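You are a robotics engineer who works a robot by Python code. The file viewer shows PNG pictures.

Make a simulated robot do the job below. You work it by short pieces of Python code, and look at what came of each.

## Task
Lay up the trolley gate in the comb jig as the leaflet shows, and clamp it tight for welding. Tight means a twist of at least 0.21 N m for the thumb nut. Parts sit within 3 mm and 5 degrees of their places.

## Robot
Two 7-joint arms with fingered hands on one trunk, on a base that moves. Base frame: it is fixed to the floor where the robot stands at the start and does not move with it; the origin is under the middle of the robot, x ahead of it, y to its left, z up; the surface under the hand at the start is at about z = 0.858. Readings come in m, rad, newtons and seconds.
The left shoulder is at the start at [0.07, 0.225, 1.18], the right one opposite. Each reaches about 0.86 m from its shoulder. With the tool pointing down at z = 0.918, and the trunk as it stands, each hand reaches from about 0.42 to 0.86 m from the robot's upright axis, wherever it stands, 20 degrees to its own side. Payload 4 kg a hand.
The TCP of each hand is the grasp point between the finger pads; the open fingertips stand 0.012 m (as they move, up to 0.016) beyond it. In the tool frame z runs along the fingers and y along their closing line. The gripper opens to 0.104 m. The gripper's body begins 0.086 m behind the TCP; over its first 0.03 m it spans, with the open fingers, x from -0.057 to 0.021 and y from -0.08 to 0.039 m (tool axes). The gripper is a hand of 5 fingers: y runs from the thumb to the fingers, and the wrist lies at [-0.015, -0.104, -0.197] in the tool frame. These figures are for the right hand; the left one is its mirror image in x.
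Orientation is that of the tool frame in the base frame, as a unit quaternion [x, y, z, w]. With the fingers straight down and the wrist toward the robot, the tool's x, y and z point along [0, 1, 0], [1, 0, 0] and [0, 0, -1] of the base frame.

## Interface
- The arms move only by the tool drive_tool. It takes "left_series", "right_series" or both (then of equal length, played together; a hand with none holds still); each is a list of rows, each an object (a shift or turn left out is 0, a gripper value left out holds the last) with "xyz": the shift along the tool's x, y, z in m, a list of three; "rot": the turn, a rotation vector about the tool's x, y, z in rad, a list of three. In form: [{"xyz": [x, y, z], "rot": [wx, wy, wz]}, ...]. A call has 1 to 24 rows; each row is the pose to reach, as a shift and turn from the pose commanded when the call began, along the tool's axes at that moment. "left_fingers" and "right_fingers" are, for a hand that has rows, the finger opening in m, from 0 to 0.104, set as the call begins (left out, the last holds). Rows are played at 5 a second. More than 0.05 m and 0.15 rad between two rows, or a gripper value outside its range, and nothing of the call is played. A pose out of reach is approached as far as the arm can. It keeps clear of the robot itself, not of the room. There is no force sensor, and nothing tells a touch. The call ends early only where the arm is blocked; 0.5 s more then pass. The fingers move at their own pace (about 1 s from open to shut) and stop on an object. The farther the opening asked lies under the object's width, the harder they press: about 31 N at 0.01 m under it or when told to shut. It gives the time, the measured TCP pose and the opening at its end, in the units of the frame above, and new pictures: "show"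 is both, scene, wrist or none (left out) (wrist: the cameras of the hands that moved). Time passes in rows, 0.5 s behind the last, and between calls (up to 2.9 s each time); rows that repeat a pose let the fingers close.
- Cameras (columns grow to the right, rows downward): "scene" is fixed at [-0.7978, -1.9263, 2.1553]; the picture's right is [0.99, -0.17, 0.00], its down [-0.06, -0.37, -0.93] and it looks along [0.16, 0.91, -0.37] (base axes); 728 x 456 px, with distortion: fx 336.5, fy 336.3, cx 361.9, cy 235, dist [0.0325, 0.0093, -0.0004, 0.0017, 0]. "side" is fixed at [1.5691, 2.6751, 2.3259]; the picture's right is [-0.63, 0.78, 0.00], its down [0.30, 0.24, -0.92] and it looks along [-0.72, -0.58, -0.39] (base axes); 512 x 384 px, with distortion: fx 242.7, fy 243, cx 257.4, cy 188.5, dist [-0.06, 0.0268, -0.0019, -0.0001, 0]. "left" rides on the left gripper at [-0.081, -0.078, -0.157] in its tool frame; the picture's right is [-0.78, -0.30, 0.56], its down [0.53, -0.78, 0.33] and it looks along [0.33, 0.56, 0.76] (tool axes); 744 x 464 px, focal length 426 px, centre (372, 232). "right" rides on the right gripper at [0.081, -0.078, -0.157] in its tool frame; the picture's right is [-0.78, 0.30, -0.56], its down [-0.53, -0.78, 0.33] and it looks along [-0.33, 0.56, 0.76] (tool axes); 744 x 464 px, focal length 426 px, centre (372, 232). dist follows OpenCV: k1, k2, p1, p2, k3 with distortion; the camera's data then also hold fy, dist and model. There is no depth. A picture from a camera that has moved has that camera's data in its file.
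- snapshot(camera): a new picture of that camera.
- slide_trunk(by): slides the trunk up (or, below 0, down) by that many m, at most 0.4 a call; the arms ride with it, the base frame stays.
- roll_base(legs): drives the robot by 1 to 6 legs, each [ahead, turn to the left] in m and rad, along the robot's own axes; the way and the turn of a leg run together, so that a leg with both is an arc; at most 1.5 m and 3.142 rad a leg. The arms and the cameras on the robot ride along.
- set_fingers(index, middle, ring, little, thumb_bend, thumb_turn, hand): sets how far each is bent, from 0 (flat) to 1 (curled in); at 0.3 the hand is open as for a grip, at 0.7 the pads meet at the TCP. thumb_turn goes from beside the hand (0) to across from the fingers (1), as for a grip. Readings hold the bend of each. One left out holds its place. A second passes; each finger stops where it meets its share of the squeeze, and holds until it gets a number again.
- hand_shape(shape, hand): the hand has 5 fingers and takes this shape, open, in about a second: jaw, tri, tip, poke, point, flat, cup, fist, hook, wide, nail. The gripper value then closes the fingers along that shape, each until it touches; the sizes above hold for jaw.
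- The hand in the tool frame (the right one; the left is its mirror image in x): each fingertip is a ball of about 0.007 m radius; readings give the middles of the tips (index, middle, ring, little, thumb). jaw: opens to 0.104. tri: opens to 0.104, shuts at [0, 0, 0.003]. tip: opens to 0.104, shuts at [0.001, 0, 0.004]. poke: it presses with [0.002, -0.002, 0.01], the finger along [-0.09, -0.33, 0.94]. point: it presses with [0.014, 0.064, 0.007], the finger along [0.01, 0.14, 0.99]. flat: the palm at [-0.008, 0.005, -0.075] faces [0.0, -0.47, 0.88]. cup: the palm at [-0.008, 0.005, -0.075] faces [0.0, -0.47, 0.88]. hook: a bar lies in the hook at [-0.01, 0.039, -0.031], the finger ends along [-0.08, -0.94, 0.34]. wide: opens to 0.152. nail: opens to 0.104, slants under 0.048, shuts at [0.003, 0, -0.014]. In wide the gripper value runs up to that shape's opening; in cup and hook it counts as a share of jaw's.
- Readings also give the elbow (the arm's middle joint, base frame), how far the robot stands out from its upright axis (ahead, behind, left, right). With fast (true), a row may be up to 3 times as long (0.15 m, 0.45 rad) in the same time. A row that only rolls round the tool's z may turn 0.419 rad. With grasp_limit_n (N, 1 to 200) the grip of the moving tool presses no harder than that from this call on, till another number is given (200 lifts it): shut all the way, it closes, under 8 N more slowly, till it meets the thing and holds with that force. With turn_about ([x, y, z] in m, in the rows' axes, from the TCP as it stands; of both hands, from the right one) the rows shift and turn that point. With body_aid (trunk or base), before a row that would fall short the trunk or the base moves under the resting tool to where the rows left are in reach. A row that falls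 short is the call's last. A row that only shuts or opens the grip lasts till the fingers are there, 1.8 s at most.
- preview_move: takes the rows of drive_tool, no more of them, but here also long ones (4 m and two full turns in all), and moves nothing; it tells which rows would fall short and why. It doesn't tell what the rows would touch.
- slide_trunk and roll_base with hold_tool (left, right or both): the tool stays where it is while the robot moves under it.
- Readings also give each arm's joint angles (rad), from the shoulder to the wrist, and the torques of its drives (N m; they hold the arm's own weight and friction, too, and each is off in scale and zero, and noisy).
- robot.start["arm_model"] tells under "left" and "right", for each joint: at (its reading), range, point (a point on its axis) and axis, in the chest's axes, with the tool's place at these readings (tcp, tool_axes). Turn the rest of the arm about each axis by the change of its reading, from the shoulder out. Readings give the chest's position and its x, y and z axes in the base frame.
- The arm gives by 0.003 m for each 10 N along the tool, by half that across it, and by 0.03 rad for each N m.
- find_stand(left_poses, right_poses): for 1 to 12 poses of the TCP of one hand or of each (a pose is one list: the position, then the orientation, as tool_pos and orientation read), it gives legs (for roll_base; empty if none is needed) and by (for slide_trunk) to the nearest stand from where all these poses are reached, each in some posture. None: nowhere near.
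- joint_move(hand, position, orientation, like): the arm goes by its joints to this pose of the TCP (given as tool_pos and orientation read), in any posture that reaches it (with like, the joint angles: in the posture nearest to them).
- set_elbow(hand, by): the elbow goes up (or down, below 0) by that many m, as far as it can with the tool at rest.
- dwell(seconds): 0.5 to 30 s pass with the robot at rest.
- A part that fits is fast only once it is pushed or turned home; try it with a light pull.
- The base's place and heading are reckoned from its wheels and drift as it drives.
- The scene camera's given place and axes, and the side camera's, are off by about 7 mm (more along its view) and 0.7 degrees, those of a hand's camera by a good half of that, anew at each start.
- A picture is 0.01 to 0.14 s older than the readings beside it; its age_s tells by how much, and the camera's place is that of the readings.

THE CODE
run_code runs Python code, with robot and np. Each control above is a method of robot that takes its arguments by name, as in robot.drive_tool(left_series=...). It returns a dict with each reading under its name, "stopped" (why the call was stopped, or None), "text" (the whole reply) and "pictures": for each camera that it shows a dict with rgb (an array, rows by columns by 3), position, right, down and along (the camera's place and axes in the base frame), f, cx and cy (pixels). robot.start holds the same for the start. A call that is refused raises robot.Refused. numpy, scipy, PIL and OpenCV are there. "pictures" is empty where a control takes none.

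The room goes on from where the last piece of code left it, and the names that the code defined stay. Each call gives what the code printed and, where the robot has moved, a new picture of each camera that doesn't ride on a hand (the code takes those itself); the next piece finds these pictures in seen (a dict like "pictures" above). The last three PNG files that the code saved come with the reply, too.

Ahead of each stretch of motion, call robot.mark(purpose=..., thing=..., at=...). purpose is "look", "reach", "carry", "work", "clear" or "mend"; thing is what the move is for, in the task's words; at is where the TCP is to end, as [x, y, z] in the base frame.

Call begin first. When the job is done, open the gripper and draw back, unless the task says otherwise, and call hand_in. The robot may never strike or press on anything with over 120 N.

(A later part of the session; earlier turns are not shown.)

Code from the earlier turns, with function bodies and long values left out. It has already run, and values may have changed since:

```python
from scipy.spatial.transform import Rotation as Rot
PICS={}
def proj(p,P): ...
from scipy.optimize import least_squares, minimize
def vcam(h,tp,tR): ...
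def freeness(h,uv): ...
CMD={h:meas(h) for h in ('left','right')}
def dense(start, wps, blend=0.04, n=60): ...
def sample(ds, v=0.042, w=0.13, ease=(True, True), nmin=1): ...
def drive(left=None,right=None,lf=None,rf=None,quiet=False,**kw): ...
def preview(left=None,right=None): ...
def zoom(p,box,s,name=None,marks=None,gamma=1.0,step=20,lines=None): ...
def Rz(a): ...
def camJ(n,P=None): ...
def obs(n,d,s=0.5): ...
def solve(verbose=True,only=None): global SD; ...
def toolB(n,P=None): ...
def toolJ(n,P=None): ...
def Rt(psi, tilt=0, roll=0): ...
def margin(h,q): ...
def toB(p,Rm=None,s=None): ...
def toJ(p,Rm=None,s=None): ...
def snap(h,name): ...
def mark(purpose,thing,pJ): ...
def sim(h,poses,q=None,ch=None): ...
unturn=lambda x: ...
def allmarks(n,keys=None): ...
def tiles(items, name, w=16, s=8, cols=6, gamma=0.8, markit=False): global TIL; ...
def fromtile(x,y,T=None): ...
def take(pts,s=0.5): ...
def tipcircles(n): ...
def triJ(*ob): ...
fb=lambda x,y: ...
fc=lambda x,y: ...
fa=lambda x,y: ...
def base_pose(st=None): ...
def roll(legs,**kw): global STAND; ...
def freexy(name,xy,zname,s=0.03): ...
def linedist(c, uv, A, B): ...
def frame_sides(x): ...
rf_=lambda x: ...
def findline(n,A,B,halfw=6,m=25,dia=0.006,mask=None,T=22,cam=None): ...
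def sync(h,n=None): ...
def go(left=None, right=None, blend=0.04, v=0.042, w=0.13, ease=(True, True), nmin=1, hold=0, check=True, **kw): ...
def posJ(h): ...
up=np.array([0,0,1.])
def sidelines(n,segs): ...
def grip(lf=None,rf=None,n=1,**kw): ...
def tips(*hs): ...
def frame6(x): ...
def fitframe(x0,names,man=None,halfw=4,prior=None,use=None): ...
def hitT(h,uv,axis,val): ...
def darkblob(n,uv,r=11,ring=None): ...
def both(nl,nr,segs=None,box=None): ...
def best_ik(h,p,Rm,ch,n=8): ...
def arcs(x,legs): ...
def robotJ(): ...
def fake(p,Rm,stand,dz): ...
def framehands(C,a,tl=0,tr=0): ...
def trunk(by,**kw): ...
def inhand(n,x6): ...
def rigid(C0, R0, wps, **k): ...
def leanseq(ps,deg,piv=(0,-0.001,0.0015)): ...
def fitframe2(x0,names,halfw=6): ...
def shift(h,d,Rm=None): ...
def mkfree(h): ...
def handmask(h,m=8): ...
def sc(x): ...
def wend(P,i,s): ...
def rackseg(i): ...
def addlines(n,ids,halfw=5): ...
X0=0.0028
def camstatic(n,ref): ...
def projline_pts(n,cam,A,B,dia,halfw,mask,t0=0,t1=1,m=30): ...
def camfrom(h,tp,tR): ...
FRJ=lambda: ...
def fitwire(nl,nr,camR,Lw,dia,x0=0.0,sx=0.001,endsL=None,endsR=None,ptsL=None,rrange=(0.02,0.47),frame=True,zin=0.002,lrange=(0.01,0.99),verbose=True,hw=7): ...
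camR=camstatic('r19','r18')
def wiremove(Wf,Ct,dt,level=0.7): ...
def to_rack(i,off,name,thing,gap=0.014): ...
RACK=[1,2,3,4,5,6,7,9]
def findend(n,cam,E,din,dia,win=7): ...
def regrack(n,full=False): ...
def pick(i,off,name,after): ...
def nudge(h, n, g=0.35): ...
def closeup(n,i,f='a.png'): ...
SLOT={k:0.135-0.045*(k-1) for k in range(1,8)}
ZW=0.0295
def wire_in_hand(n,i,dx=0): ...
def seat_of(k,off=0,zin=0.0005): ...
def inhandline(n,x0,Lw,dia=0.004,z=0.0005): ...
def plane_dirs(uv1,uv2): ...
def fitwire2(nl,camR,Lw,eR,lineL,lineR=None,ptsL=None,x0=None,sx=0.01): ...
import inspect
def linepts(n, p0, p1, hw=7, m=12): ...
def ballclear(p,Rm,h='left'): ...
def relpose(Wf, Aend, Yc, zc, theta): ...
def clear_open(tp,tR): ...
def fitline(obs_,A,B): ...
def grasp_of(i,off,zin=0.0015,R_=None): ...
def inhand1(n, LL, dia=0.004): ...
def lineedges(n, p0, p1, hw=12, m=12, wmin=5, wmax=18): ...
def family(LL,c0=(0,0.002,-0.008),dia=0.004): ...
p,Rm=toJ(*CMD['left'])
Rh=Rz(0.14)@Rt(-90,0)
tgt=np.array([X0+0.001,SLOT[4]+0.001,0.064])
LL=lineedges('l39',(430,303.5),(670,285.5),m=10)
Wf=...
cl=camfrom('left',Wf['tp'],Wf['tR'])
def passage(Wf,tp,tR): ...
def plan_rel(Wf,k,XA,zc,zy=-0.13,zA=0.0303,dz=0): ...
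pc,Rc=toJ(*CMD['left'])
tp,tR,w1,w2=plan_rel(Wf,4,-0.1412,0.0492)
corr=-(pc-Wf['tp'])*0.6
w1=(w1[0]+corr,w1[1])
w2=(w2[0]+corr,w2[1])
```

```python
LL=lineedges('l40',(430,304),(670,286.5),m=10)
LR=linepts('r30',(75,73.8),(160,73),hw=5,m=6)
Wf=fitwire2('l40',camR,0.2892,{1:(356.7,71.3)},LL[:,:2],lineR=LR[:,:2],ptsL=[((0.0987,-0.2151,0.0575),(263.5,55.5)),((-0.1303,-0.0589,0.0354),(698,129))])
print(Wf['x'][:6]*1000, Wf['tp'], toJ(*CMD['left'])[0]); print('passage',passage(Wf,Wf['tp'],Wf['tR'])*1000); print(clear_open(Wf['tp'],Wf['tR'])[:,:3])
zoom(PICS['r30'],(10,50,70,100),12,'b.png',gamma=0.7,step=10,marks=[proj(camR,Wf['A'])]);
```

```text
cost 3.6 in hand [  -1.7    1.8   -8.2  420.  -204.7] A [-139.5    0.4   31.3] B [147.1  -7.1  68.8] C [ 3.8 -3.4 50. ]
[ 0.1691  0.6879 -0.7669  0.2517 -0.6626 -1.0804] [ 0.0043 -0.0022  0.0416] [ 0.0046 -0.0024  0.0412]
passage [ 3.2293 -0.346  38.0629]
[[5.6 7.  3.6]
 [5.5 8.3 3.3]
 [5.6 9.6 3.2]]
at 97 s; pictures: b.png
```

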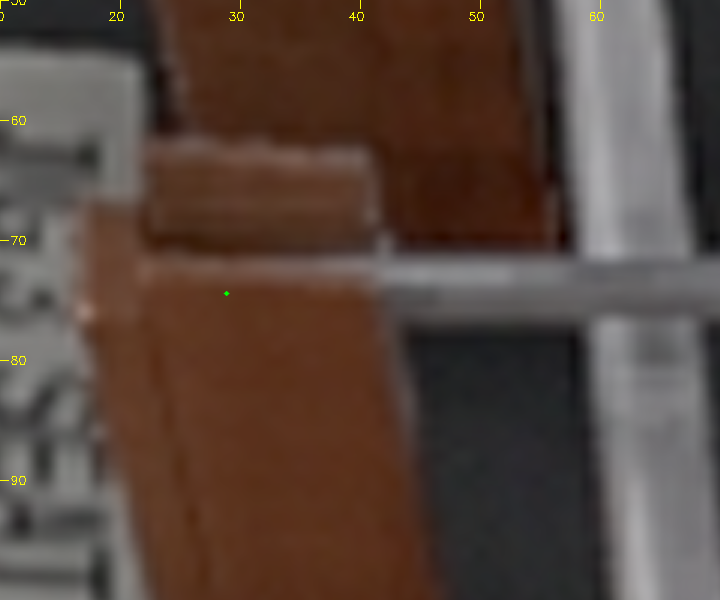

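```python
go(left=[shift('left',[-0.001,0.0002,-0.001])],check=False,quiet=True)
mark('clear','long wire',toJ(*CMD['left'])[0])
grip(lf=0.011); tips('left')
snap('left','l41'); snap('right','r31')
def seatseg(k): 
    return [np.array([X0-0.1446 if k in(1,4,7) else 0.060-0.0873,SLOT[k],ZW]),np.array([X0+0.1446,SLOT[k],ZW])]
zoom(PICS['l41'],(200,0,744,464),2,'a.png',gamma=0.8,step=50,lines=[proj(camJ('l41'),np.array(seatseg(4)))])
zoom(PICS['r31'],(0,0,400,160),3.8,'b.png',gamma=0.8,step=20,marks=[proj(camR,s) for s in seatseg(4)]);
```

```text
left t 98.7 pos [0.6436 0.0715 0.9085] err mm [-0.   1.   1.8] rot err [ 0.004  0.003 -0.004] gap 0.0118 q [1.107, 0.419, -1.574, 1.419, 1.534, -0.632, -0.38] stopped None
left 0.0118 [[-9.4, 11.4, 3.7], [9.3, 11.8, 4.6], [-0.3, -13.9, 2.8]] [0.65, 0.66, 0.96, 0.97, 0.65, 1.0]
at 99 s; pictures: scene, side, a.png, b.png
```

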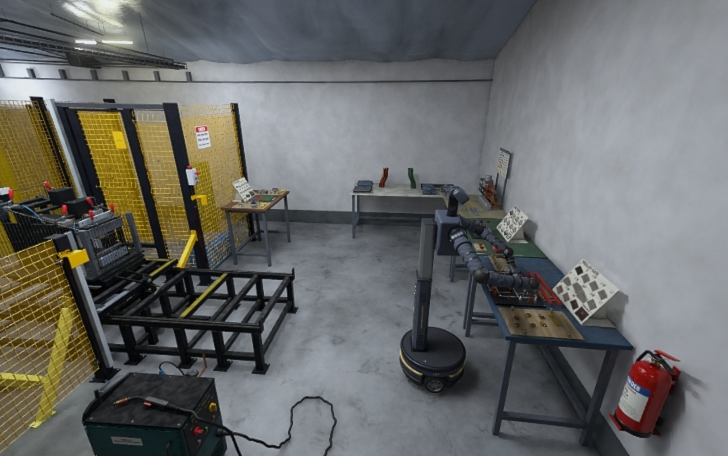

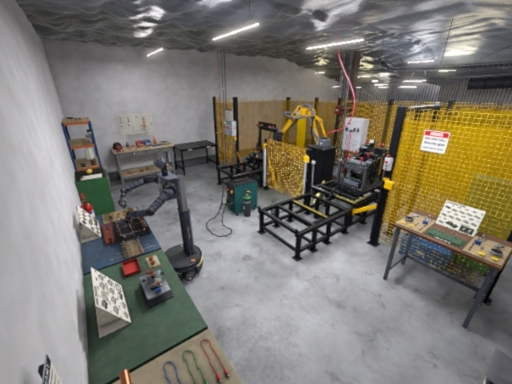

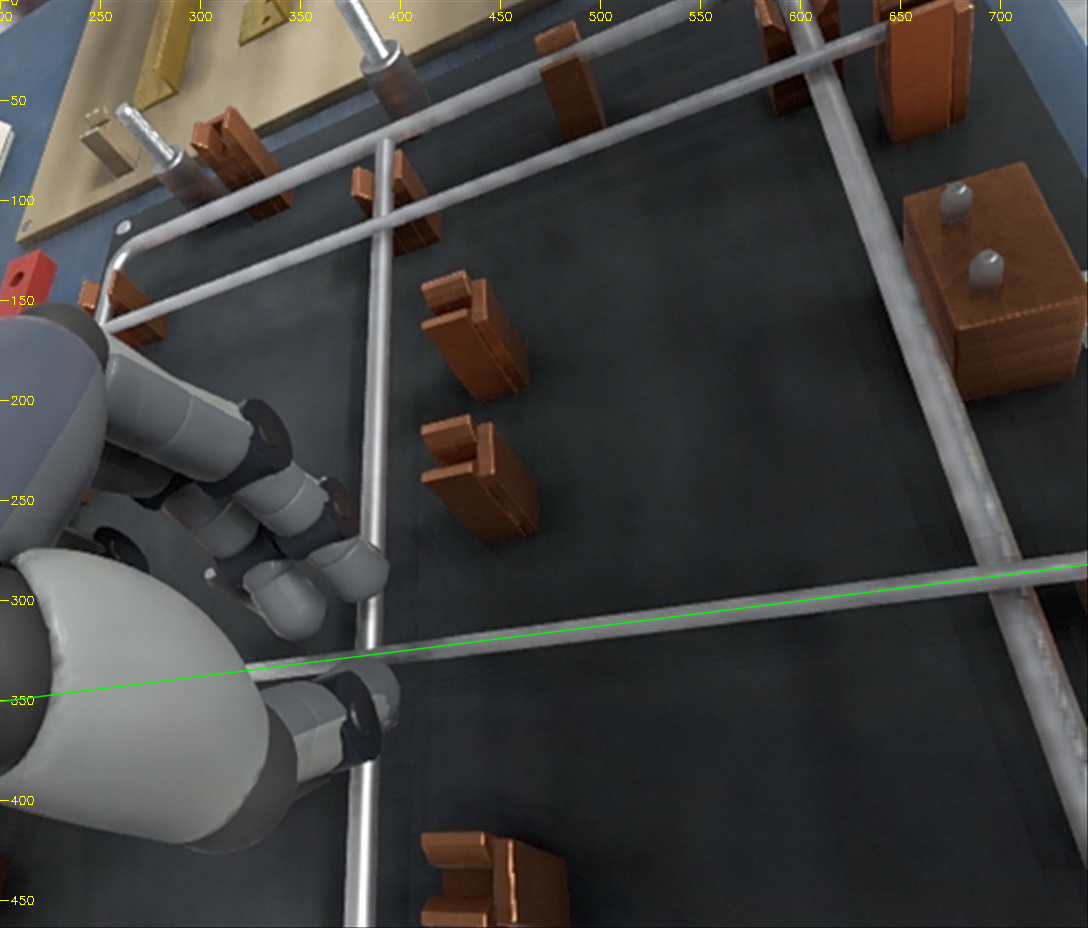

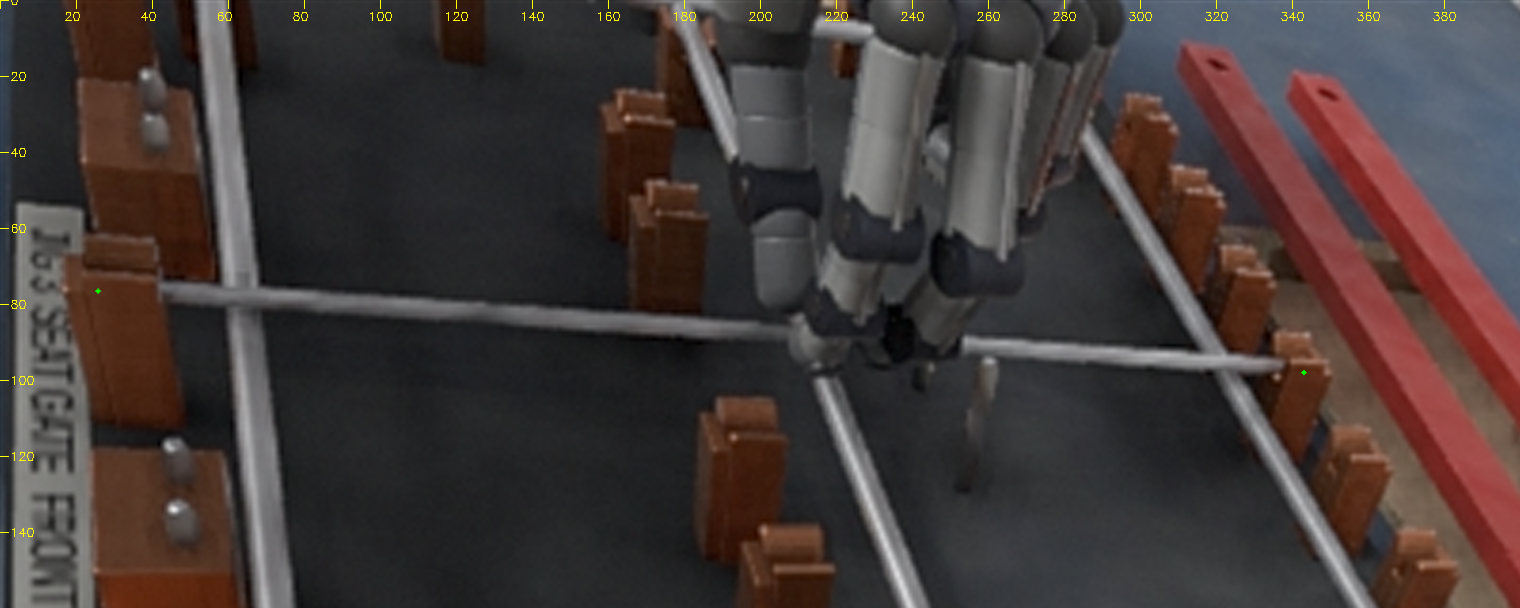

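```python
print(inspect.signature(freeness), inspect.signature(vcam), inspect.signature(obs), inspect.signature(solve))
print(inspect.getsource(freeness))
pR,RR=toJ(*CMD['right']); print(pR,RR)
need=[[-0.142,0.135,0.03],[-0.14,0.15,0.06],[0.147,0.135,0.03],[0.147,0.135,0.10]]
for k in (2,3,5,6): need+=[[-0.027,SLOT[k],0.03],[0.147,SLOT[k],0.03],[0.147,SLOT[k],0.08],[0.12,SLOT[k],0.03]]
need=np.array(need)
best=[]
for psi in range(35,70,5):
  for tl in range(0,40,3):
    for ro in range(5,40,3):
      for dx in (-0.04,-0.02,0):
       for dy in (-0.02,0,0.02):
        R_=Rt(psi,tl,ro); p_=pR+[dx,dy,0]; c=camfrom('right',p_,R_); uv=proj(c,need)
        if uv.min()<5: continue
        f=min(freeness('right',u) for u in uv); ang=np.linalg.norm(Rot.from_matrix(R_@RR.T).as_rotvec())
        best.append((min(f,15)-ang*30-100*np.hypot(dx,dy),f,psi,tl,ro,dx,dy,ang,c['position']))
best.sort(key=lambda b:-b[0])
for b in best[:8]: print(b)
print(camR['position'])
```

```text
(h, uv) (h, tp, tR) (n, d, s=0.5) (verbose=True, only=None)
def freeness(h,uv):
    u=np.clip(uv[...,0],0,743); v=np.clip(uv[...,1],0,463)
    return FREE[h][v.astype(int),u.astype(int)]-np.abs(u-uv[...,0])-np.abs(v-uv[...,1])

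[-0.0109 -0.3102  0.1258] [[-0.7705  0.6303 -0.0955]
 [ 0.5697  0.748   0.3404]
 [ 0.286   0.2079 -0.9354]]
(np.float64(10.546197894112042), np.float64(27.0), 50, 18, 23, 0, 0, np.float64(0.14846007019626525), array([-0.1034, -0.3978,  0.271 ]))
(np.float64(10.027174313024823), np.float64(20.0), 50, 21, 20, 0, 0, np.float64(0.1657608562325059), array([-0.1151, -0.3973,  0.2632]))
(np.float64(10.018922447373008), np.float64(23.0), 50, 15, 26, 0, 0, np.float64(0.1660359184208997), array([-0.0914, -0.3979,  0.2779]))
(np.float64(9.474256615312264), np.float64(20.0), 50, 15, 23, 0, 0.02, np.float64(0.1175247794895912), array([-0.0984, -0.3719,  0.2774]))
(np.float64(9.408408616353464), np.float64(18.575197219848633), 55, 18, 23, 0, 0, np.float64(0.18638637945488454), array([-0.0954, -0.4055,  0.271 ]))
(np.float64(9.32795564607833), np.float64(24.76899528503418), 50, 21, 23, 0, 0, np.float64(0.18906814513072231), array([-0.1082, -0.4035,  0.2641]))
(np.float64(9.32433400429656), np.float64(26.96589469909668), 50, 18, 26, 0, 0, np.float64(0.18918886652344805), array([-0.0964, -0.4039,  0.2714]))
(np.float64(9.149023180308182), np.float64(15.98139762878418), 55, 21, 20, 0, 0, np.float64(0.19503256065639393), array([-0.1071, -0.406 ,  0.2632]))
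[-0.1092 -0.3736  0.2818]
at 99 s; pictures: none, as the robot has not moved
```

```python
RK=Rz(0.12)@Rt(-90,-11)
def fetch(i,thing,RK,right=None,zin=-0.002,name=None):
    g=grasp_of(i,0,zin=zin,R_=RK); mark('reach',thing,g)
    p,Rm=toJ(*CMD['left'])
    go(left=[(p+[0,0,0.06],Rm),(g+[0,-0.015,0.075],RK),(g+0.02*up,RK)],right=right,blend=0.035,ease=(True,True),quiet=True)
    go(left=[(g,RK)],v=0.008,check=False)
    snap('left',name); print(wire_in_hand(name,i))
g=grasp_of(7,0,zin=-0.002,R_=RK)
print(preview(left=[toB(g+[0,-0.015,0.075],RK),toB(g,RK)],right=[toB(pR,Rt(50,18,23))]*2)[:400])
```

```text
every row is in reach
left fingertips at the last pose, as now bent (base frame): [[0.815, 0.511, 0.875], [0.833, 0.508, 0.875], [0.85, 0.513, 0.939], [0.861, 0.511, 0.945], [0.828, 0.535, 0.881]]
right fingertips at the last pose, as now bent (base frame): [[0.555, -0.207, 0.997], [0.567, -0.219, 0.99], [0.56, -0.27, 1.029], [0.567, -0.282, 1.03], [0.538, -0.23, 0.986]]
at 99 s; pictures: scene, side
```

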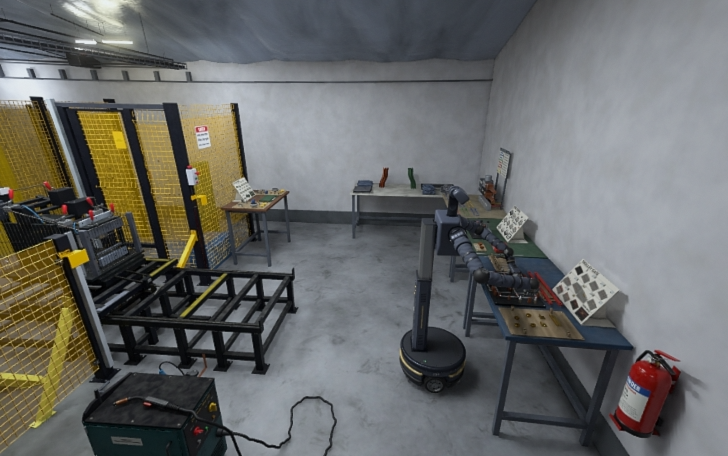

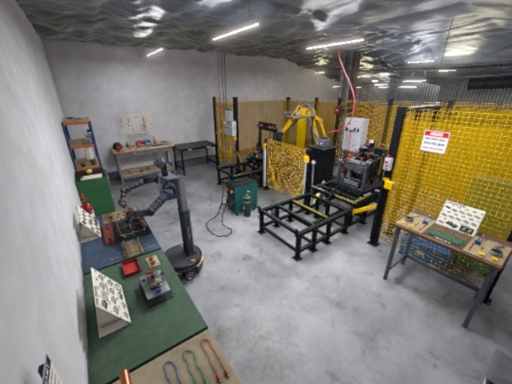

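```python
def path(h,wps,blend=0.035,v=0.042,w=0.13,ease=(True,True),tail=(),start=None):
    ps=sample([dense(start or CMD[h],[toB(p,Rm) for p,Rm in wps],blend)],v=v,w=w,ease=ease)[0]
    return ps+[toB(p,Rm) for p,Rm in tail]
def play(check=True,**kw):
    ps={h:kw[h] for h in ('left','right') if kw.get(h) is not None}
    n=max(map(len,ps.values()))
    if check and n<=24:
        t=preview(**{h:s+[s[-1]]*(n-len(s)) for h,s in ps.items()})
        if not t.startswith('every row is in reach'): print(t); raise RuntimeError('preview')
    return drive(**kw)
def fetch(i,thing,RK,right=None,zin=-0.002,name=None):
    g=grasp_of(i,0,zin=zin,R_=RK); mark('reach',thing,g)
    p,Rm=toJ(*CMD['left'])
    ps=path('left',[(p+[0,0,0.06],Rm),(g+[0,-0.015,0.078],RK),(g+0.022*up,RK)],tail=[(g+z*up,RK) for z in (0.012,0.004,0)])
    play(left=ps,right=None if right is None else path('right',right,v=0.02,w=0.04))
    snap('left',name); print(len(ps),'rows; wire in hand',wire_in_hand(name,i))
    zoom(PICS[name],(100,0,744,464),2,'a.png',lines=sidelines(name,[rackseg(j) for j in RACK]),gamma=0.8,step=50)
nudge('left','l41',0.4)
fetch(7,'long wire',RK,right=[(pR,Rt(50,18,23))],name='l42')
snap('right','r32'); zoom(PICS['r32'],(0,0,480,330),3,'b.png',gamma=0.8,step=20,marks=list(allmarks('r32').values()));
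```

```text
left t 102.8 pos [0.8247 0.5191 0.8804] err mm [-0.5 -1.4  0.2] rot err [-0.001 -0.001  0.002] gap 0.0117 q [1.141, 0.597, -1.319, 0.291, 1.918, -1.37, -1.932] stopped None
right t 102.8 pos [ 0.5489 -0.2214  0.9912] err mm [-1.2  1.9 -1.1] rot err [ 0.002  0.004 -0.002] gap 0.0171 q [0.515, 1.145, -0.682, 1.363, 2.292, -1.112, -1.068] stopped None
18 rows; wire in hand [ 1.068  -0.7584 -1.3546]
at 103 s; pictures: scene, side, a.png, b.png
```

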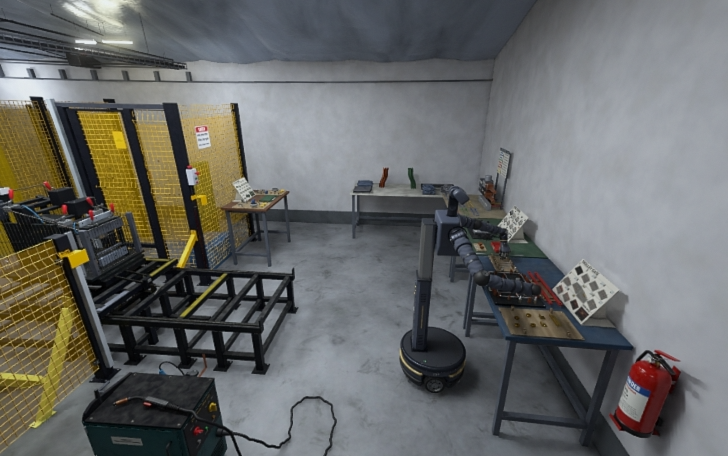

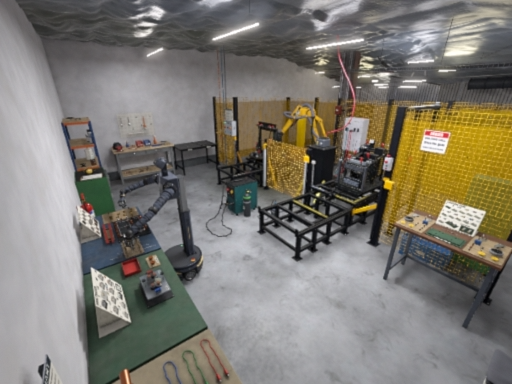

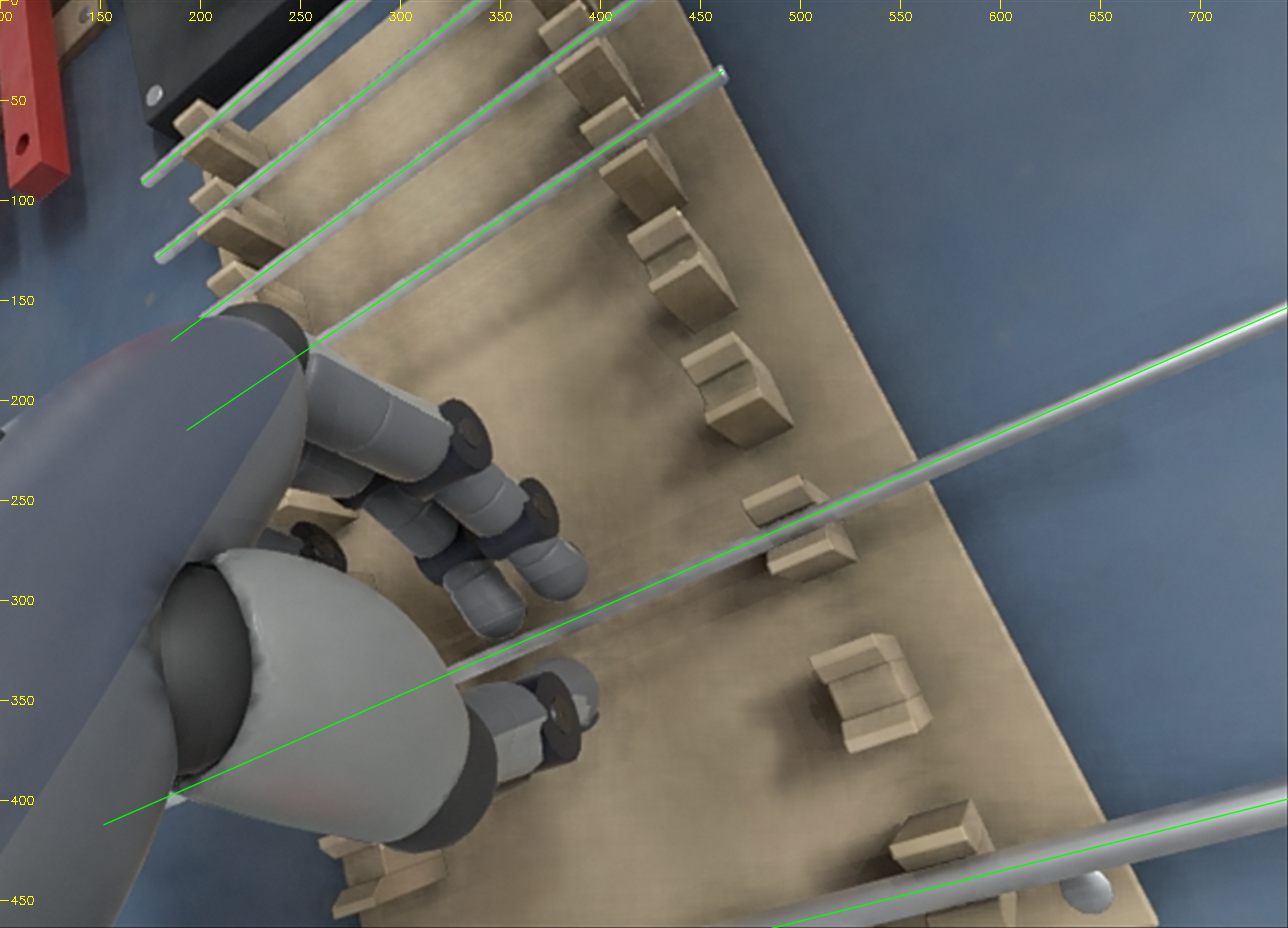

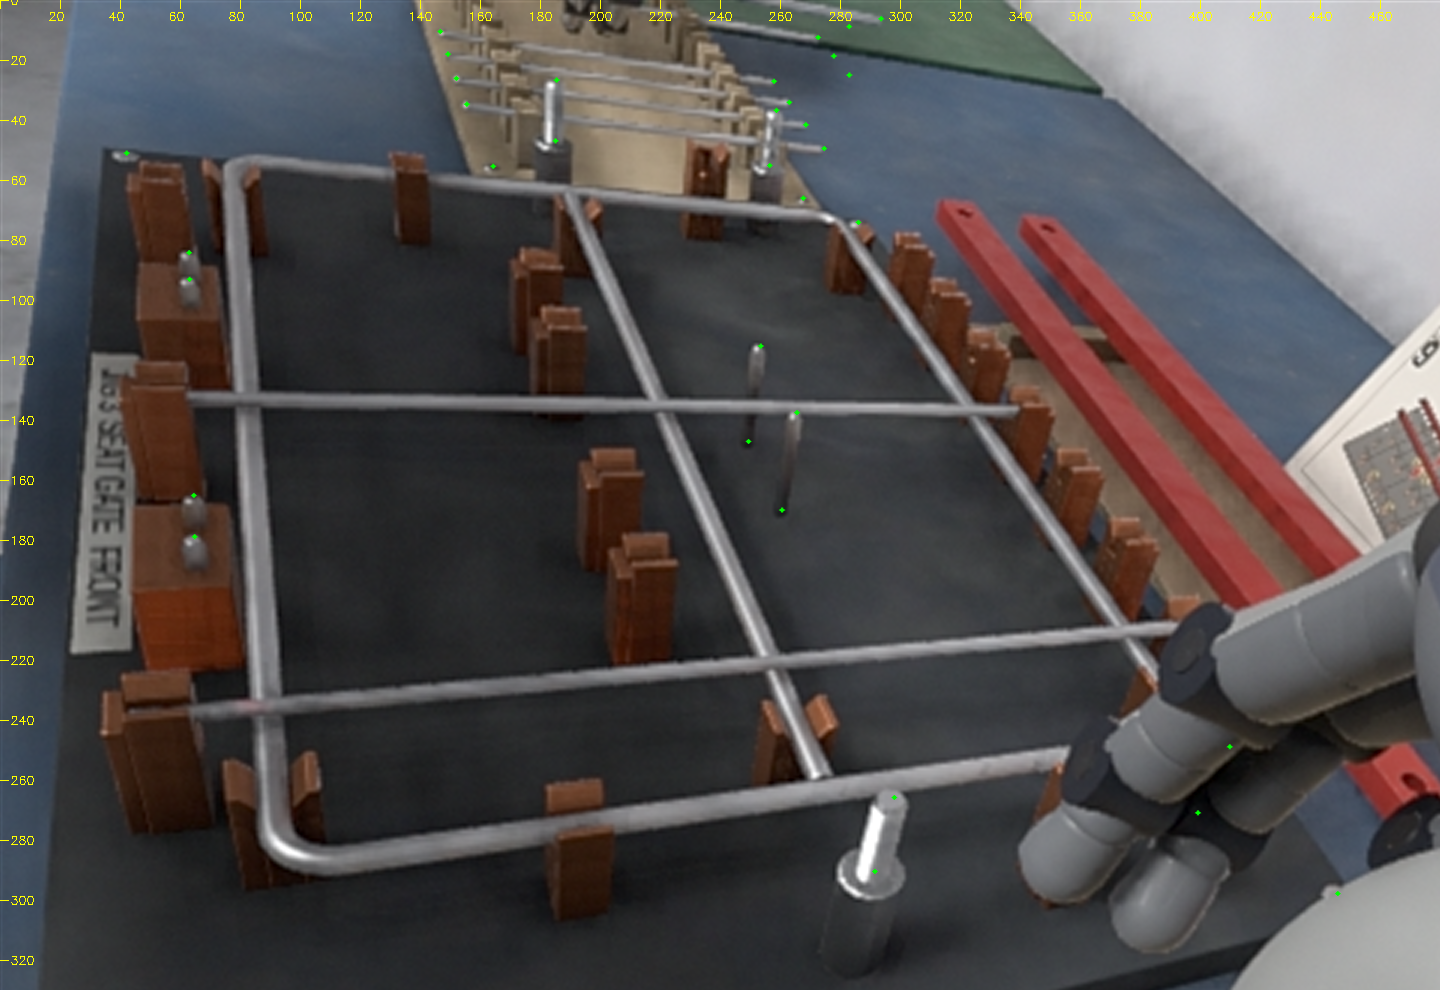

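```python
def nominal(Lw,c=(-0.001,0.002,-0.0082),sy=0.41,sz=-0.18):
    tp,tR=toJ(*CMD['left']); C=tp+tR@np.array(c); d=tR@np.array([1,sy,sz]); d/=np.linalg.norm(d)
    return dict(tp=tp,tR=tR,A=C-d*Lw/2,B=C+d*Lw/2,x=np.r_[np.zeros(6),c,sy,sz])
def carry(i,k,thing,Lw,XA,zc,hover=0.021,zy=-0.13,**nom):
    grip(lf=0,grasp_limit_n=5,quiet=True); tips('left'); RACK.remove(i)
    Wn=nominal(Lw,**nom)
    # the solver needs a start near the answer: first lay the nominal wire along X
    tp,tR,w1,w2=plan_rel(Wn,k,XA,zc,zy=zy)
    p,Rm=toJ(*CMD['left']); tgt=w2[0]+hover*up; Rh=w2[1]
    mark('carry',thing,tgt)
    Rl=Rz(0.27)@Rm
    ps=path('left',[(p+[0,0,0.08],Rl),(tgt+[0,0.02,0.04],Rh),(tgt+0.012*up,Rh)],v=0.036,w=0.11,tail=[(tgt+z*up,Rh) for z in (0.004,0)])
    play(left=ps); tips('left')
def relpose(Wf,Aend,Yc,zc,theta):
    L=np.linalg.norm(Wf['B']-Wf['A'])/2
    dx=np.sqrt(L**2-(Yc-Aend[1])**2-(zc-Aend[2])**2); Ct=np.array([Aend[0]+dx,Yc,zc]); dt=(Ct-Aend)/L
    d=(Wf['B']-Wf['A'])/(2*L); w=np.cross(d,dt); w=w/max(np.linalg.norm(w),1e-9)*np.arccos(np.clip(d@dt,-1,1))
    dR=Rot.from_rotvec(dt*theta).as_matrix()@Rot.from_rotvec(w).as_matrix()
    C=(Wf['A']+Wf['B'])/2
    tp=Ct+dR@(Wf['tp']-C); tR=dR@Wf['tR']
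    p,Rm=toJ(*CMD['left'])
    return tp,tR,p+tp-Wf['tp'],dR@Rm
carry(7,1,'long wire',0.2892,-0.1418,0.0492)
snap('left','l43'); snap('right','r33')
zoom(PICS['l43'],(200,0,744,464),2,'a.png',gamma=0.8,step=50)
zoom(PICS['r33'],(0,0,400,160),3.8,'b.png',gamma=0.8,step=20);
```

```text
left 0.0003 [[-8.9, 4.0, 4.5], [9.5, 4.3, 3.7], [-0.3, -6.2, 2.2]] [0.71, 0.71, 0.97, 0.98, 0.69, 1.0]
Yc 0.1321 theta -0.281 tcp [0.0015 0.1332 0.0408] passage [  0.5388 135.      37.2512]
left t 107.6 pos [0.6768 0.2026 0.9268] err mm [ 0.3  0.7 -1.5] rot err [-0.001  0.001  0.002] gap 0.0003 q [1.082, 0.752, -1.492, 1.559, 1.758, -0.695, -0.696] stopped None
left 0.0003 [[-9.0, 1.6, 2.9], [8.5, 1.9, 3.5], [0.5, -5.7, 1.7]] [0.7, 0.71, 1.0, 1.0, 0.71, 1.0]
at 108 s; pictures: scene, side, a.png, b.png
```

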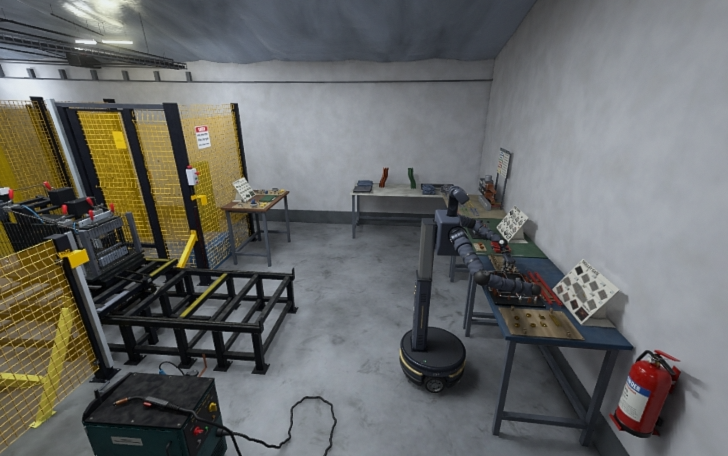

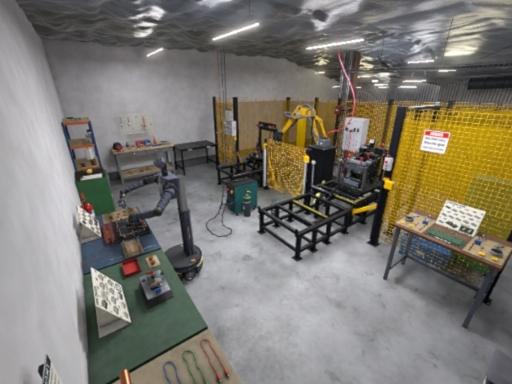

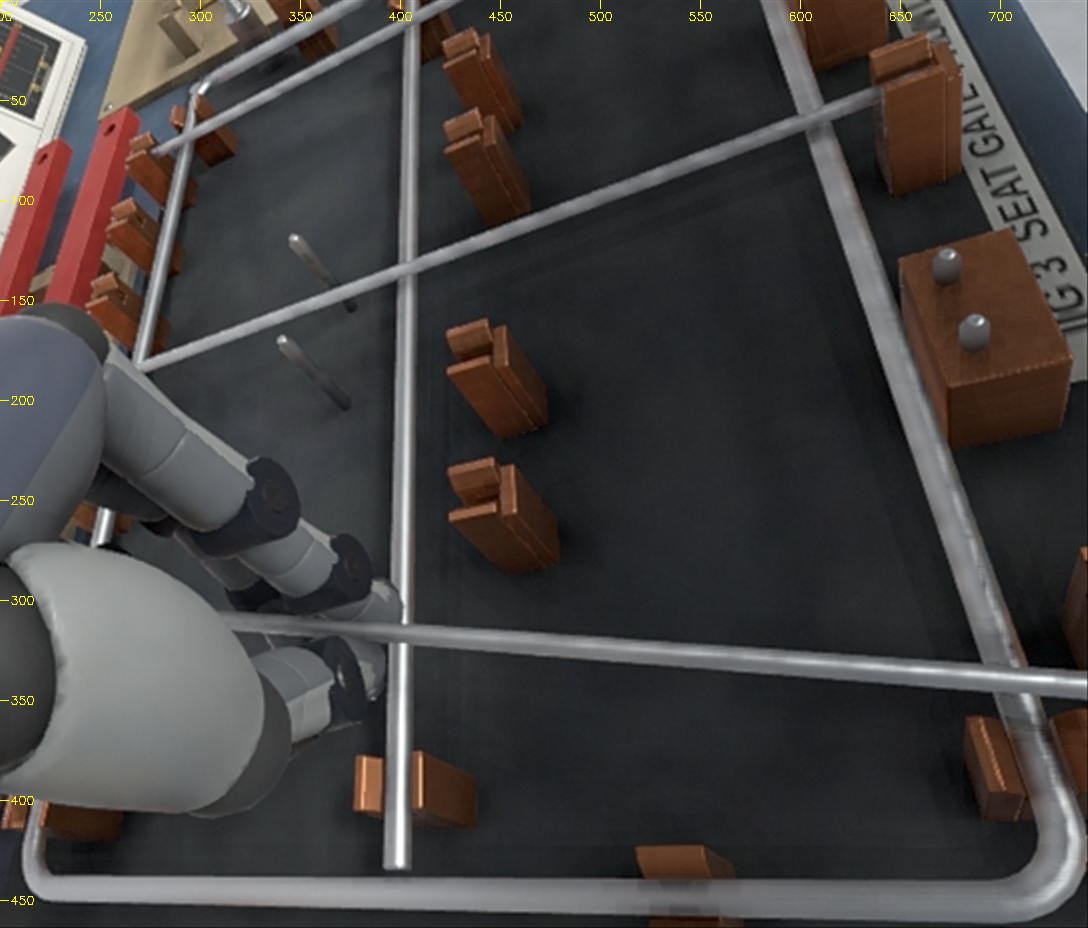

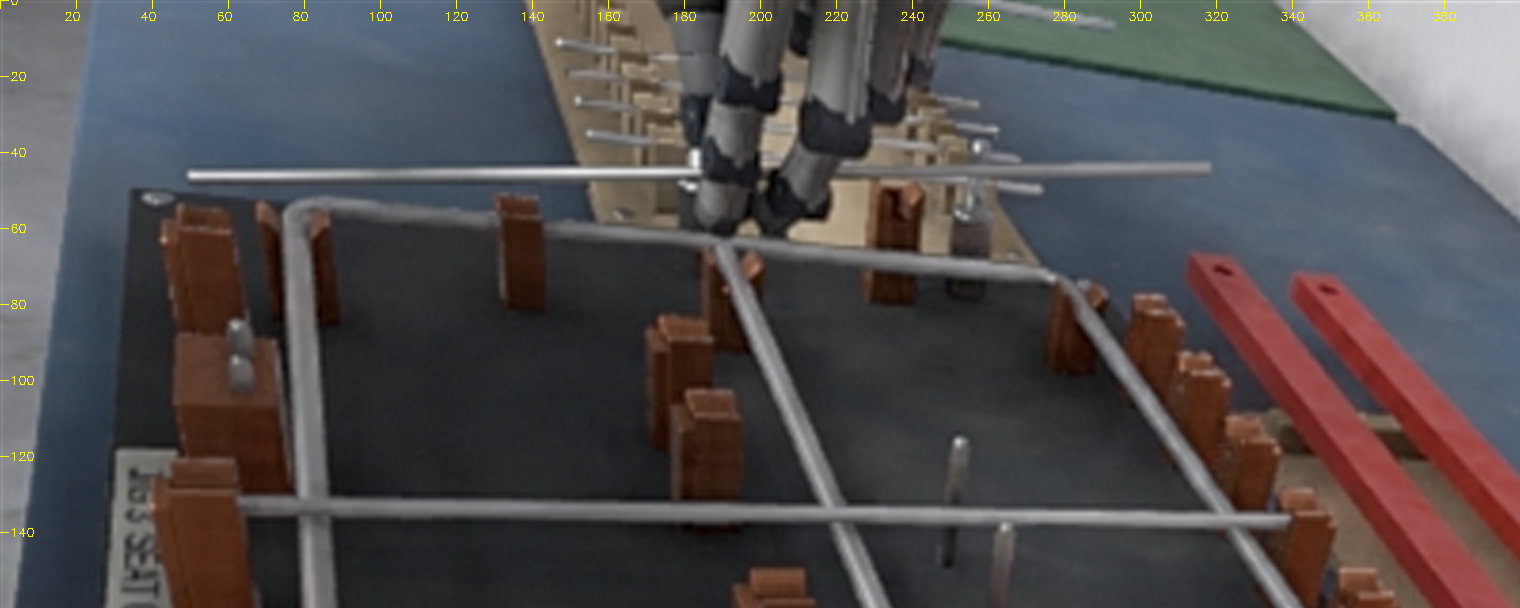

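```python
print(FRJ())
REG={}
_toolB0=toolB
def toolB(n,P=None):
    return REG[n] if n in REG else _toolB0(n,P)
SEATED=[7,4]
def jiglines():
    L=[(np.array(a),np.array(b),1.0) for a,b in FRJ()]
    L.append((np.array([X0,-0.14,0.0245]),np.array([X0,0.14,0.0245]),1.0))
    for k in SEATED:
        L.append((np.array([-0.11 if k in(1,4,7) else 0.012,SLOT[k],ZW]),np.array([0.115,SLOT[k],ZW]),0.6))
    return L
def regcam(n,pts=None,lines=None,verbose=True,hw=(6,4),sp=0.001):
    h=PICS[n]['hand']; REG.pop(n,None); tp0,tR0=toolJ(n); x=np.zeros(6); sg=np.r_[[sp]*3,[0.002]*3]
    lines=jiglines() if lines is None else lines
    cam=lambda x: camfrom(h,tp0+x[:3],Rot.from_rotvec(x[3:]).as_matrix()@tR0)
    for hw_ in hw:
        c=cam(x); F=[(a,b,w,findline(n,a,b,halfw=hw_,mask=handmask(h,14),cam=c)) for a,b,w in lines]; F=[f for f in F if len(f[3])>4]
        def rr(x):
            c=cam(x); e=[x/sg]
            for a,b,w,uv in F: e.append(linedist(c,uv,a,b)*w/0.7*np.sqrt(3/len(uv)))
            for X,uv in (pts or []): e.append((proj(c,np.array(X))-uv)/0.7)
            return np.concatenate(e)
        s=least_squares(rr,x,x_scale=sg,loss='soft_l1',f_scale=0.5); x=s.x
    REG[n]=toB(tp0+x[:3],Rot.from_rotvec(x[3:]).as_matrix()@tR0); c=cam(x)
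    if verbose: print(n,'corr',(x*1000).round(1),'lines',[(len(uv),np.median(linedist(c,uv,a,b)).round(1).item()) for a,b,w,uv in F],'pts',[(proj(c,np.array(X))-uv).round(1).tolist() for X,uv in (pts or [])])
    return c
camR=regcam('r33'); print(np.abs(camJ('r33')['position']-camR['position']).max())
regcam('l43')
zoom(PICS['r33'],(0,0,480,330),3,'b.png',gamma=0.8,step=20,marks=list(allmarks('r33').values()),lines=[proj(camR,np.array([a,b])) for a,b,w in jiglines()]);
LL=lineedges('l43',(430,318),(670,336.5),m=10)
Wf=fitwire2('l43',camR,0.2892,{-1:(49.8,46.3),1:(317.8,44)},LL[:,:2])
```

```text
[(array([-0.1172, -0.165 ,  0.0245]), array([-0.1172,  0.165 ,  0.0245])), (array([ 0.1228, -0.165 ,  0.0245]), array([0.1228, 0.165 , 0.0245])), (array([ 0.1078, -0.18  ,  0.0245]), array([-0.1022, -0.18  ,  0.0245])), (array([0.1078, 0.18  , 0.0245]), array([-0.1022,  0.18  ,  0.0245]))]
r33 corr [ 0.9  0.9  0.1  0.2 -0.5 -0.1] lines [(25, -0.0), (22, -0.2), (18, -0.2), (23, -0.1), (25, 0.4), (24, -0.6), (25, 0.1)] pts []
5.551115123125783e-17
l43 corr [-1.2 -1.  -0.3 -0.6 -0.  -0.6] lines [(15, -0.3), (11, -0.3), (6, -0.1), (21, -0.1), (18, 0.5), (12, -0.5), (21, -0.7)] pts []
cost 2.4 in hand [  -0.4    0.2   -7.4  579.  -243.1] A [-139.8  154.4   39.8] B [141.1 112.9  94.5] C [  0.6 133.6  67.1]
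at 108 s; pictures: b.png
```

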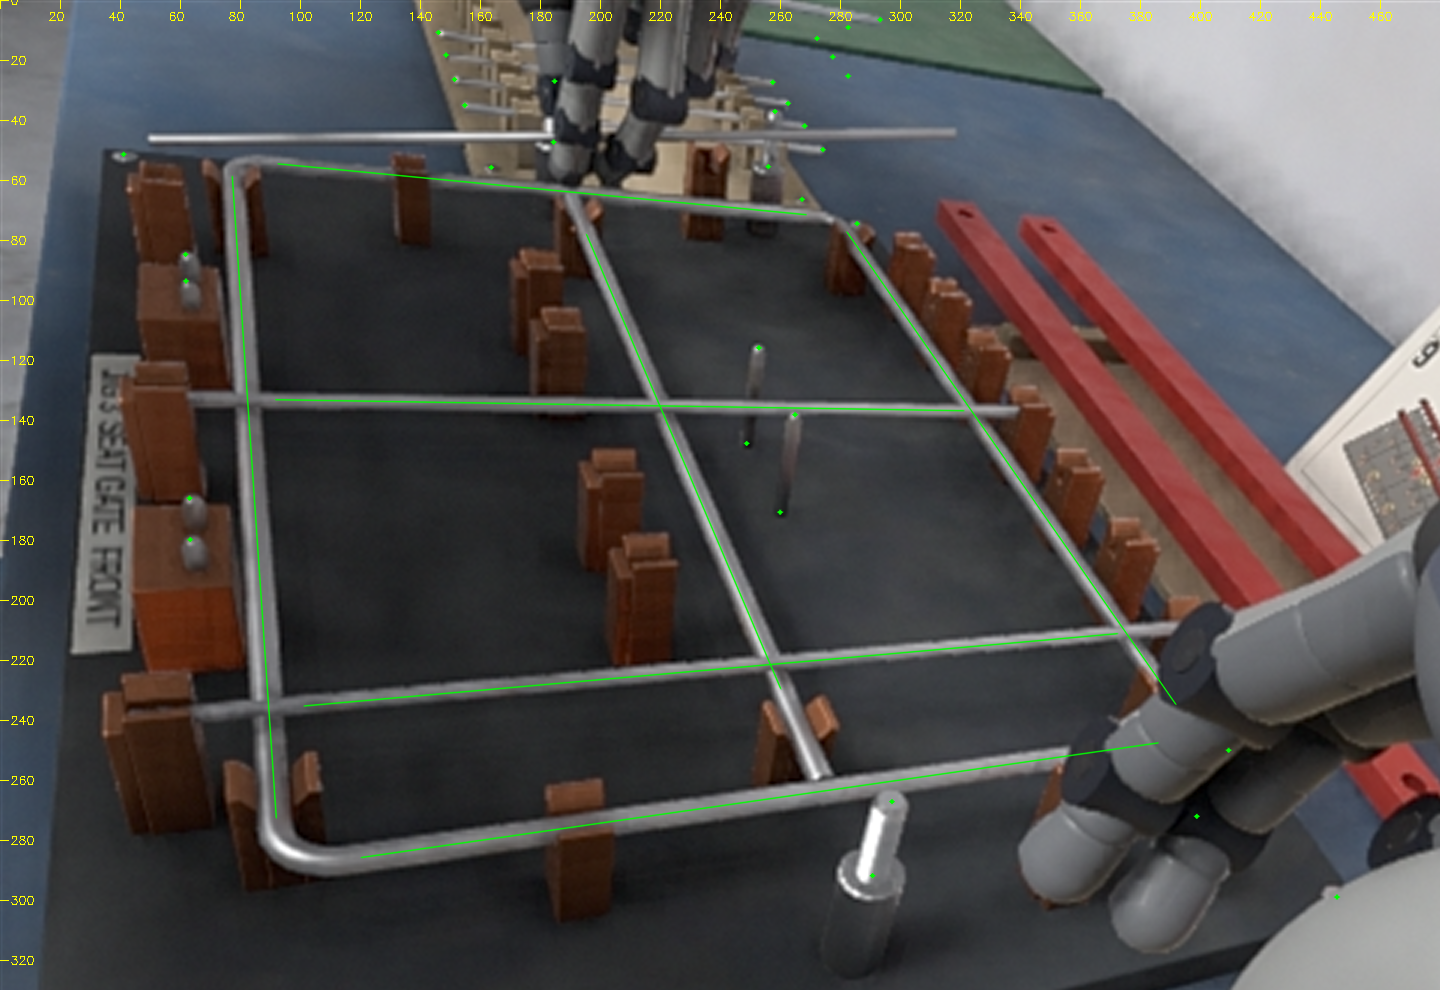

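```python
def clear_open(tp,tR,As=(4.5,9,15)):
    out=[]
    for a in As:
        T=np.array([[-9,a-0.7,3.9],[9,a-0.7,3.9],[0,-a-0.7,2.8]])/1000; W=tp+T@tR.T
        cw=np.hypot(W[:,0]-X0,W[:,2]-0.0245)-0.010
        fk_=[min(np.linalg.norm([w[0]-(X0+s*0.008),abs(w[1])-np.clip(abs(w[1]),0.151,0.163),w[2]-0.0318]) for s in(-1,1))-0.007 for w in W]
        out.append(np.r_[cw,fk_]*1000)
    return np.array(out).round(1)
def plan_rel(Wf,k,XA,zc,zy=-0.13,zA=0.0303,dA=0.0125,dc=0.010):
    from scipy.optimize import fsolve
    Aend=np.array([XA,SLOT[k],zA])
    def f(u):
        tp,tR,_,_=relpose(Wf,Aend,u[0],zc,u[1]); return [passage(Wf,tp,tR)[1]-SLOT[k],tR[1,2]-zy]
    u=fsolve(f,[SLOT[k],0]); tp,tR,p2,R2=relpose(Wf,Aend,u[0],zc,u[1])
    _,_,p1,R1=relpose(Wf,Aend+[0,0,dA],u[0],zc+dc,u[1])
    print('Yc',u[0].round(4),'theta',u[1].round(3),'tcp',tp,'passage',passage(Wf,tp,tR)*1000,'z axis',tR[:,2])
    return tp,tR,(p1,R1),(p2,R2)
for zy in (-0.13,-0.07,0):
    tp,tR,w1,w2=plan_rel(Wf,1,-0.1418,0.0487,zy=zy,dA=0.016,dc=0.014); print(clear_open(tp,tR))
print(toJ(*CMD['left'])[0]-Wf['tp'])
```

```text
Yc 0.1333 theta 0.026 tcp [0.0013 0.1327 0.0414] passage [ -0.4484 135.      37.8724] z axis [-0.0823 -0.13   -0.9881]
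[[ 6.5  4.4  4.3 20.3 11.6  8.9]
 [ 5.9  6.   4.8 24.3 15.6  4.9]
 [ 5.6  8.2  5.8 29.7 21.2  0.5]]
Yc 0.1327 theta 0.086 tcp [0.0013 0.1325 0.0413] passage [ -0.4548 135.      37.9913] z axis [-0.0812 -0.07   -0.9942]
[[ 6.1  4.4  4.6 20.2 11.5  9.1]
 [ 5.2  5.8  5.2 24.2 15.4  5.2]
 [ 4.5  7.8  6.5 29.6 21.   1.2]]
Yc 0.1319 theta 0.157 tcp [0.0013 0.1323 0.0413] passage [ -0.4651 135.      38.1779] z axis [-0.0797 -0.     -0.9968]
[[ 5.6  4.5  4.9 20.1 11.4  9.2]
 [ 4.4  5.6  5.8 24.  15.3  5.6]
 [ 3.3  7.5  7.4 29.4 20.7  2. ]]
[0.0008 0.0003 0.002 ]
at 108 s; pictures: none, as the robot has not moved
```

```python
def lower(Wf,k,XA,zc,thing,g=0.5,**kw):
    tp,tR,w1,w2=plan_rel(Wf,k,XA,zc,**kw)
    corr=-(toJ(*CMD['left'])[0]-Wf['tp'])*g
    w1=(w1[0]+corr,w1[1]); w2=(w2[0]+corr,w2[1])
    mark('carry',thing,w2[0])
    go(left=[w1,w2],v=0.006,w=0.07,blend=0.005)
    return tp,tR
tp,tR=lower(Wf,1,-0.1418,0.0487,'long wire',zy=-0.10,dA=0.016,dc=0.014)
snap('left','l44'); snap('right','r34'); regcam('l44')
zoom(PICS['l44'],(200,0,744,464),2,'a.png',gamma=0.8,step=50)
zoom(PICS['r34'],(20,20,340,120),4.6,'b.png',gamma=0.8,step=20);
```

```text
Yc 0.133 theta 0.056 tcp [0.0013 0.1326 0.0414] passage [ -0.4513 135.      37.9271] z axis [-0.0818 -0.1    -0.9916]
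left t 109.3 pos [0.677  0.2009 0.908 ] err mm [ 0.4 -0.4 -0.8] rot err [-0.     0.002 -0.002] gap 0.0003 q [1.093, 0.731, -1.548, 1.555, 1.62, -0.646, -0.447] stopped None
l44 corr [-0.5 -0.3 -0.8 -0.1 -0.8 -0.4] lines [(13, -0.2), (10, -0.2), (5, -0.0), (14, 0.5), (25, -0.7)] pts []
at 109 s; pictures: scene, side, a.png, b.png
```

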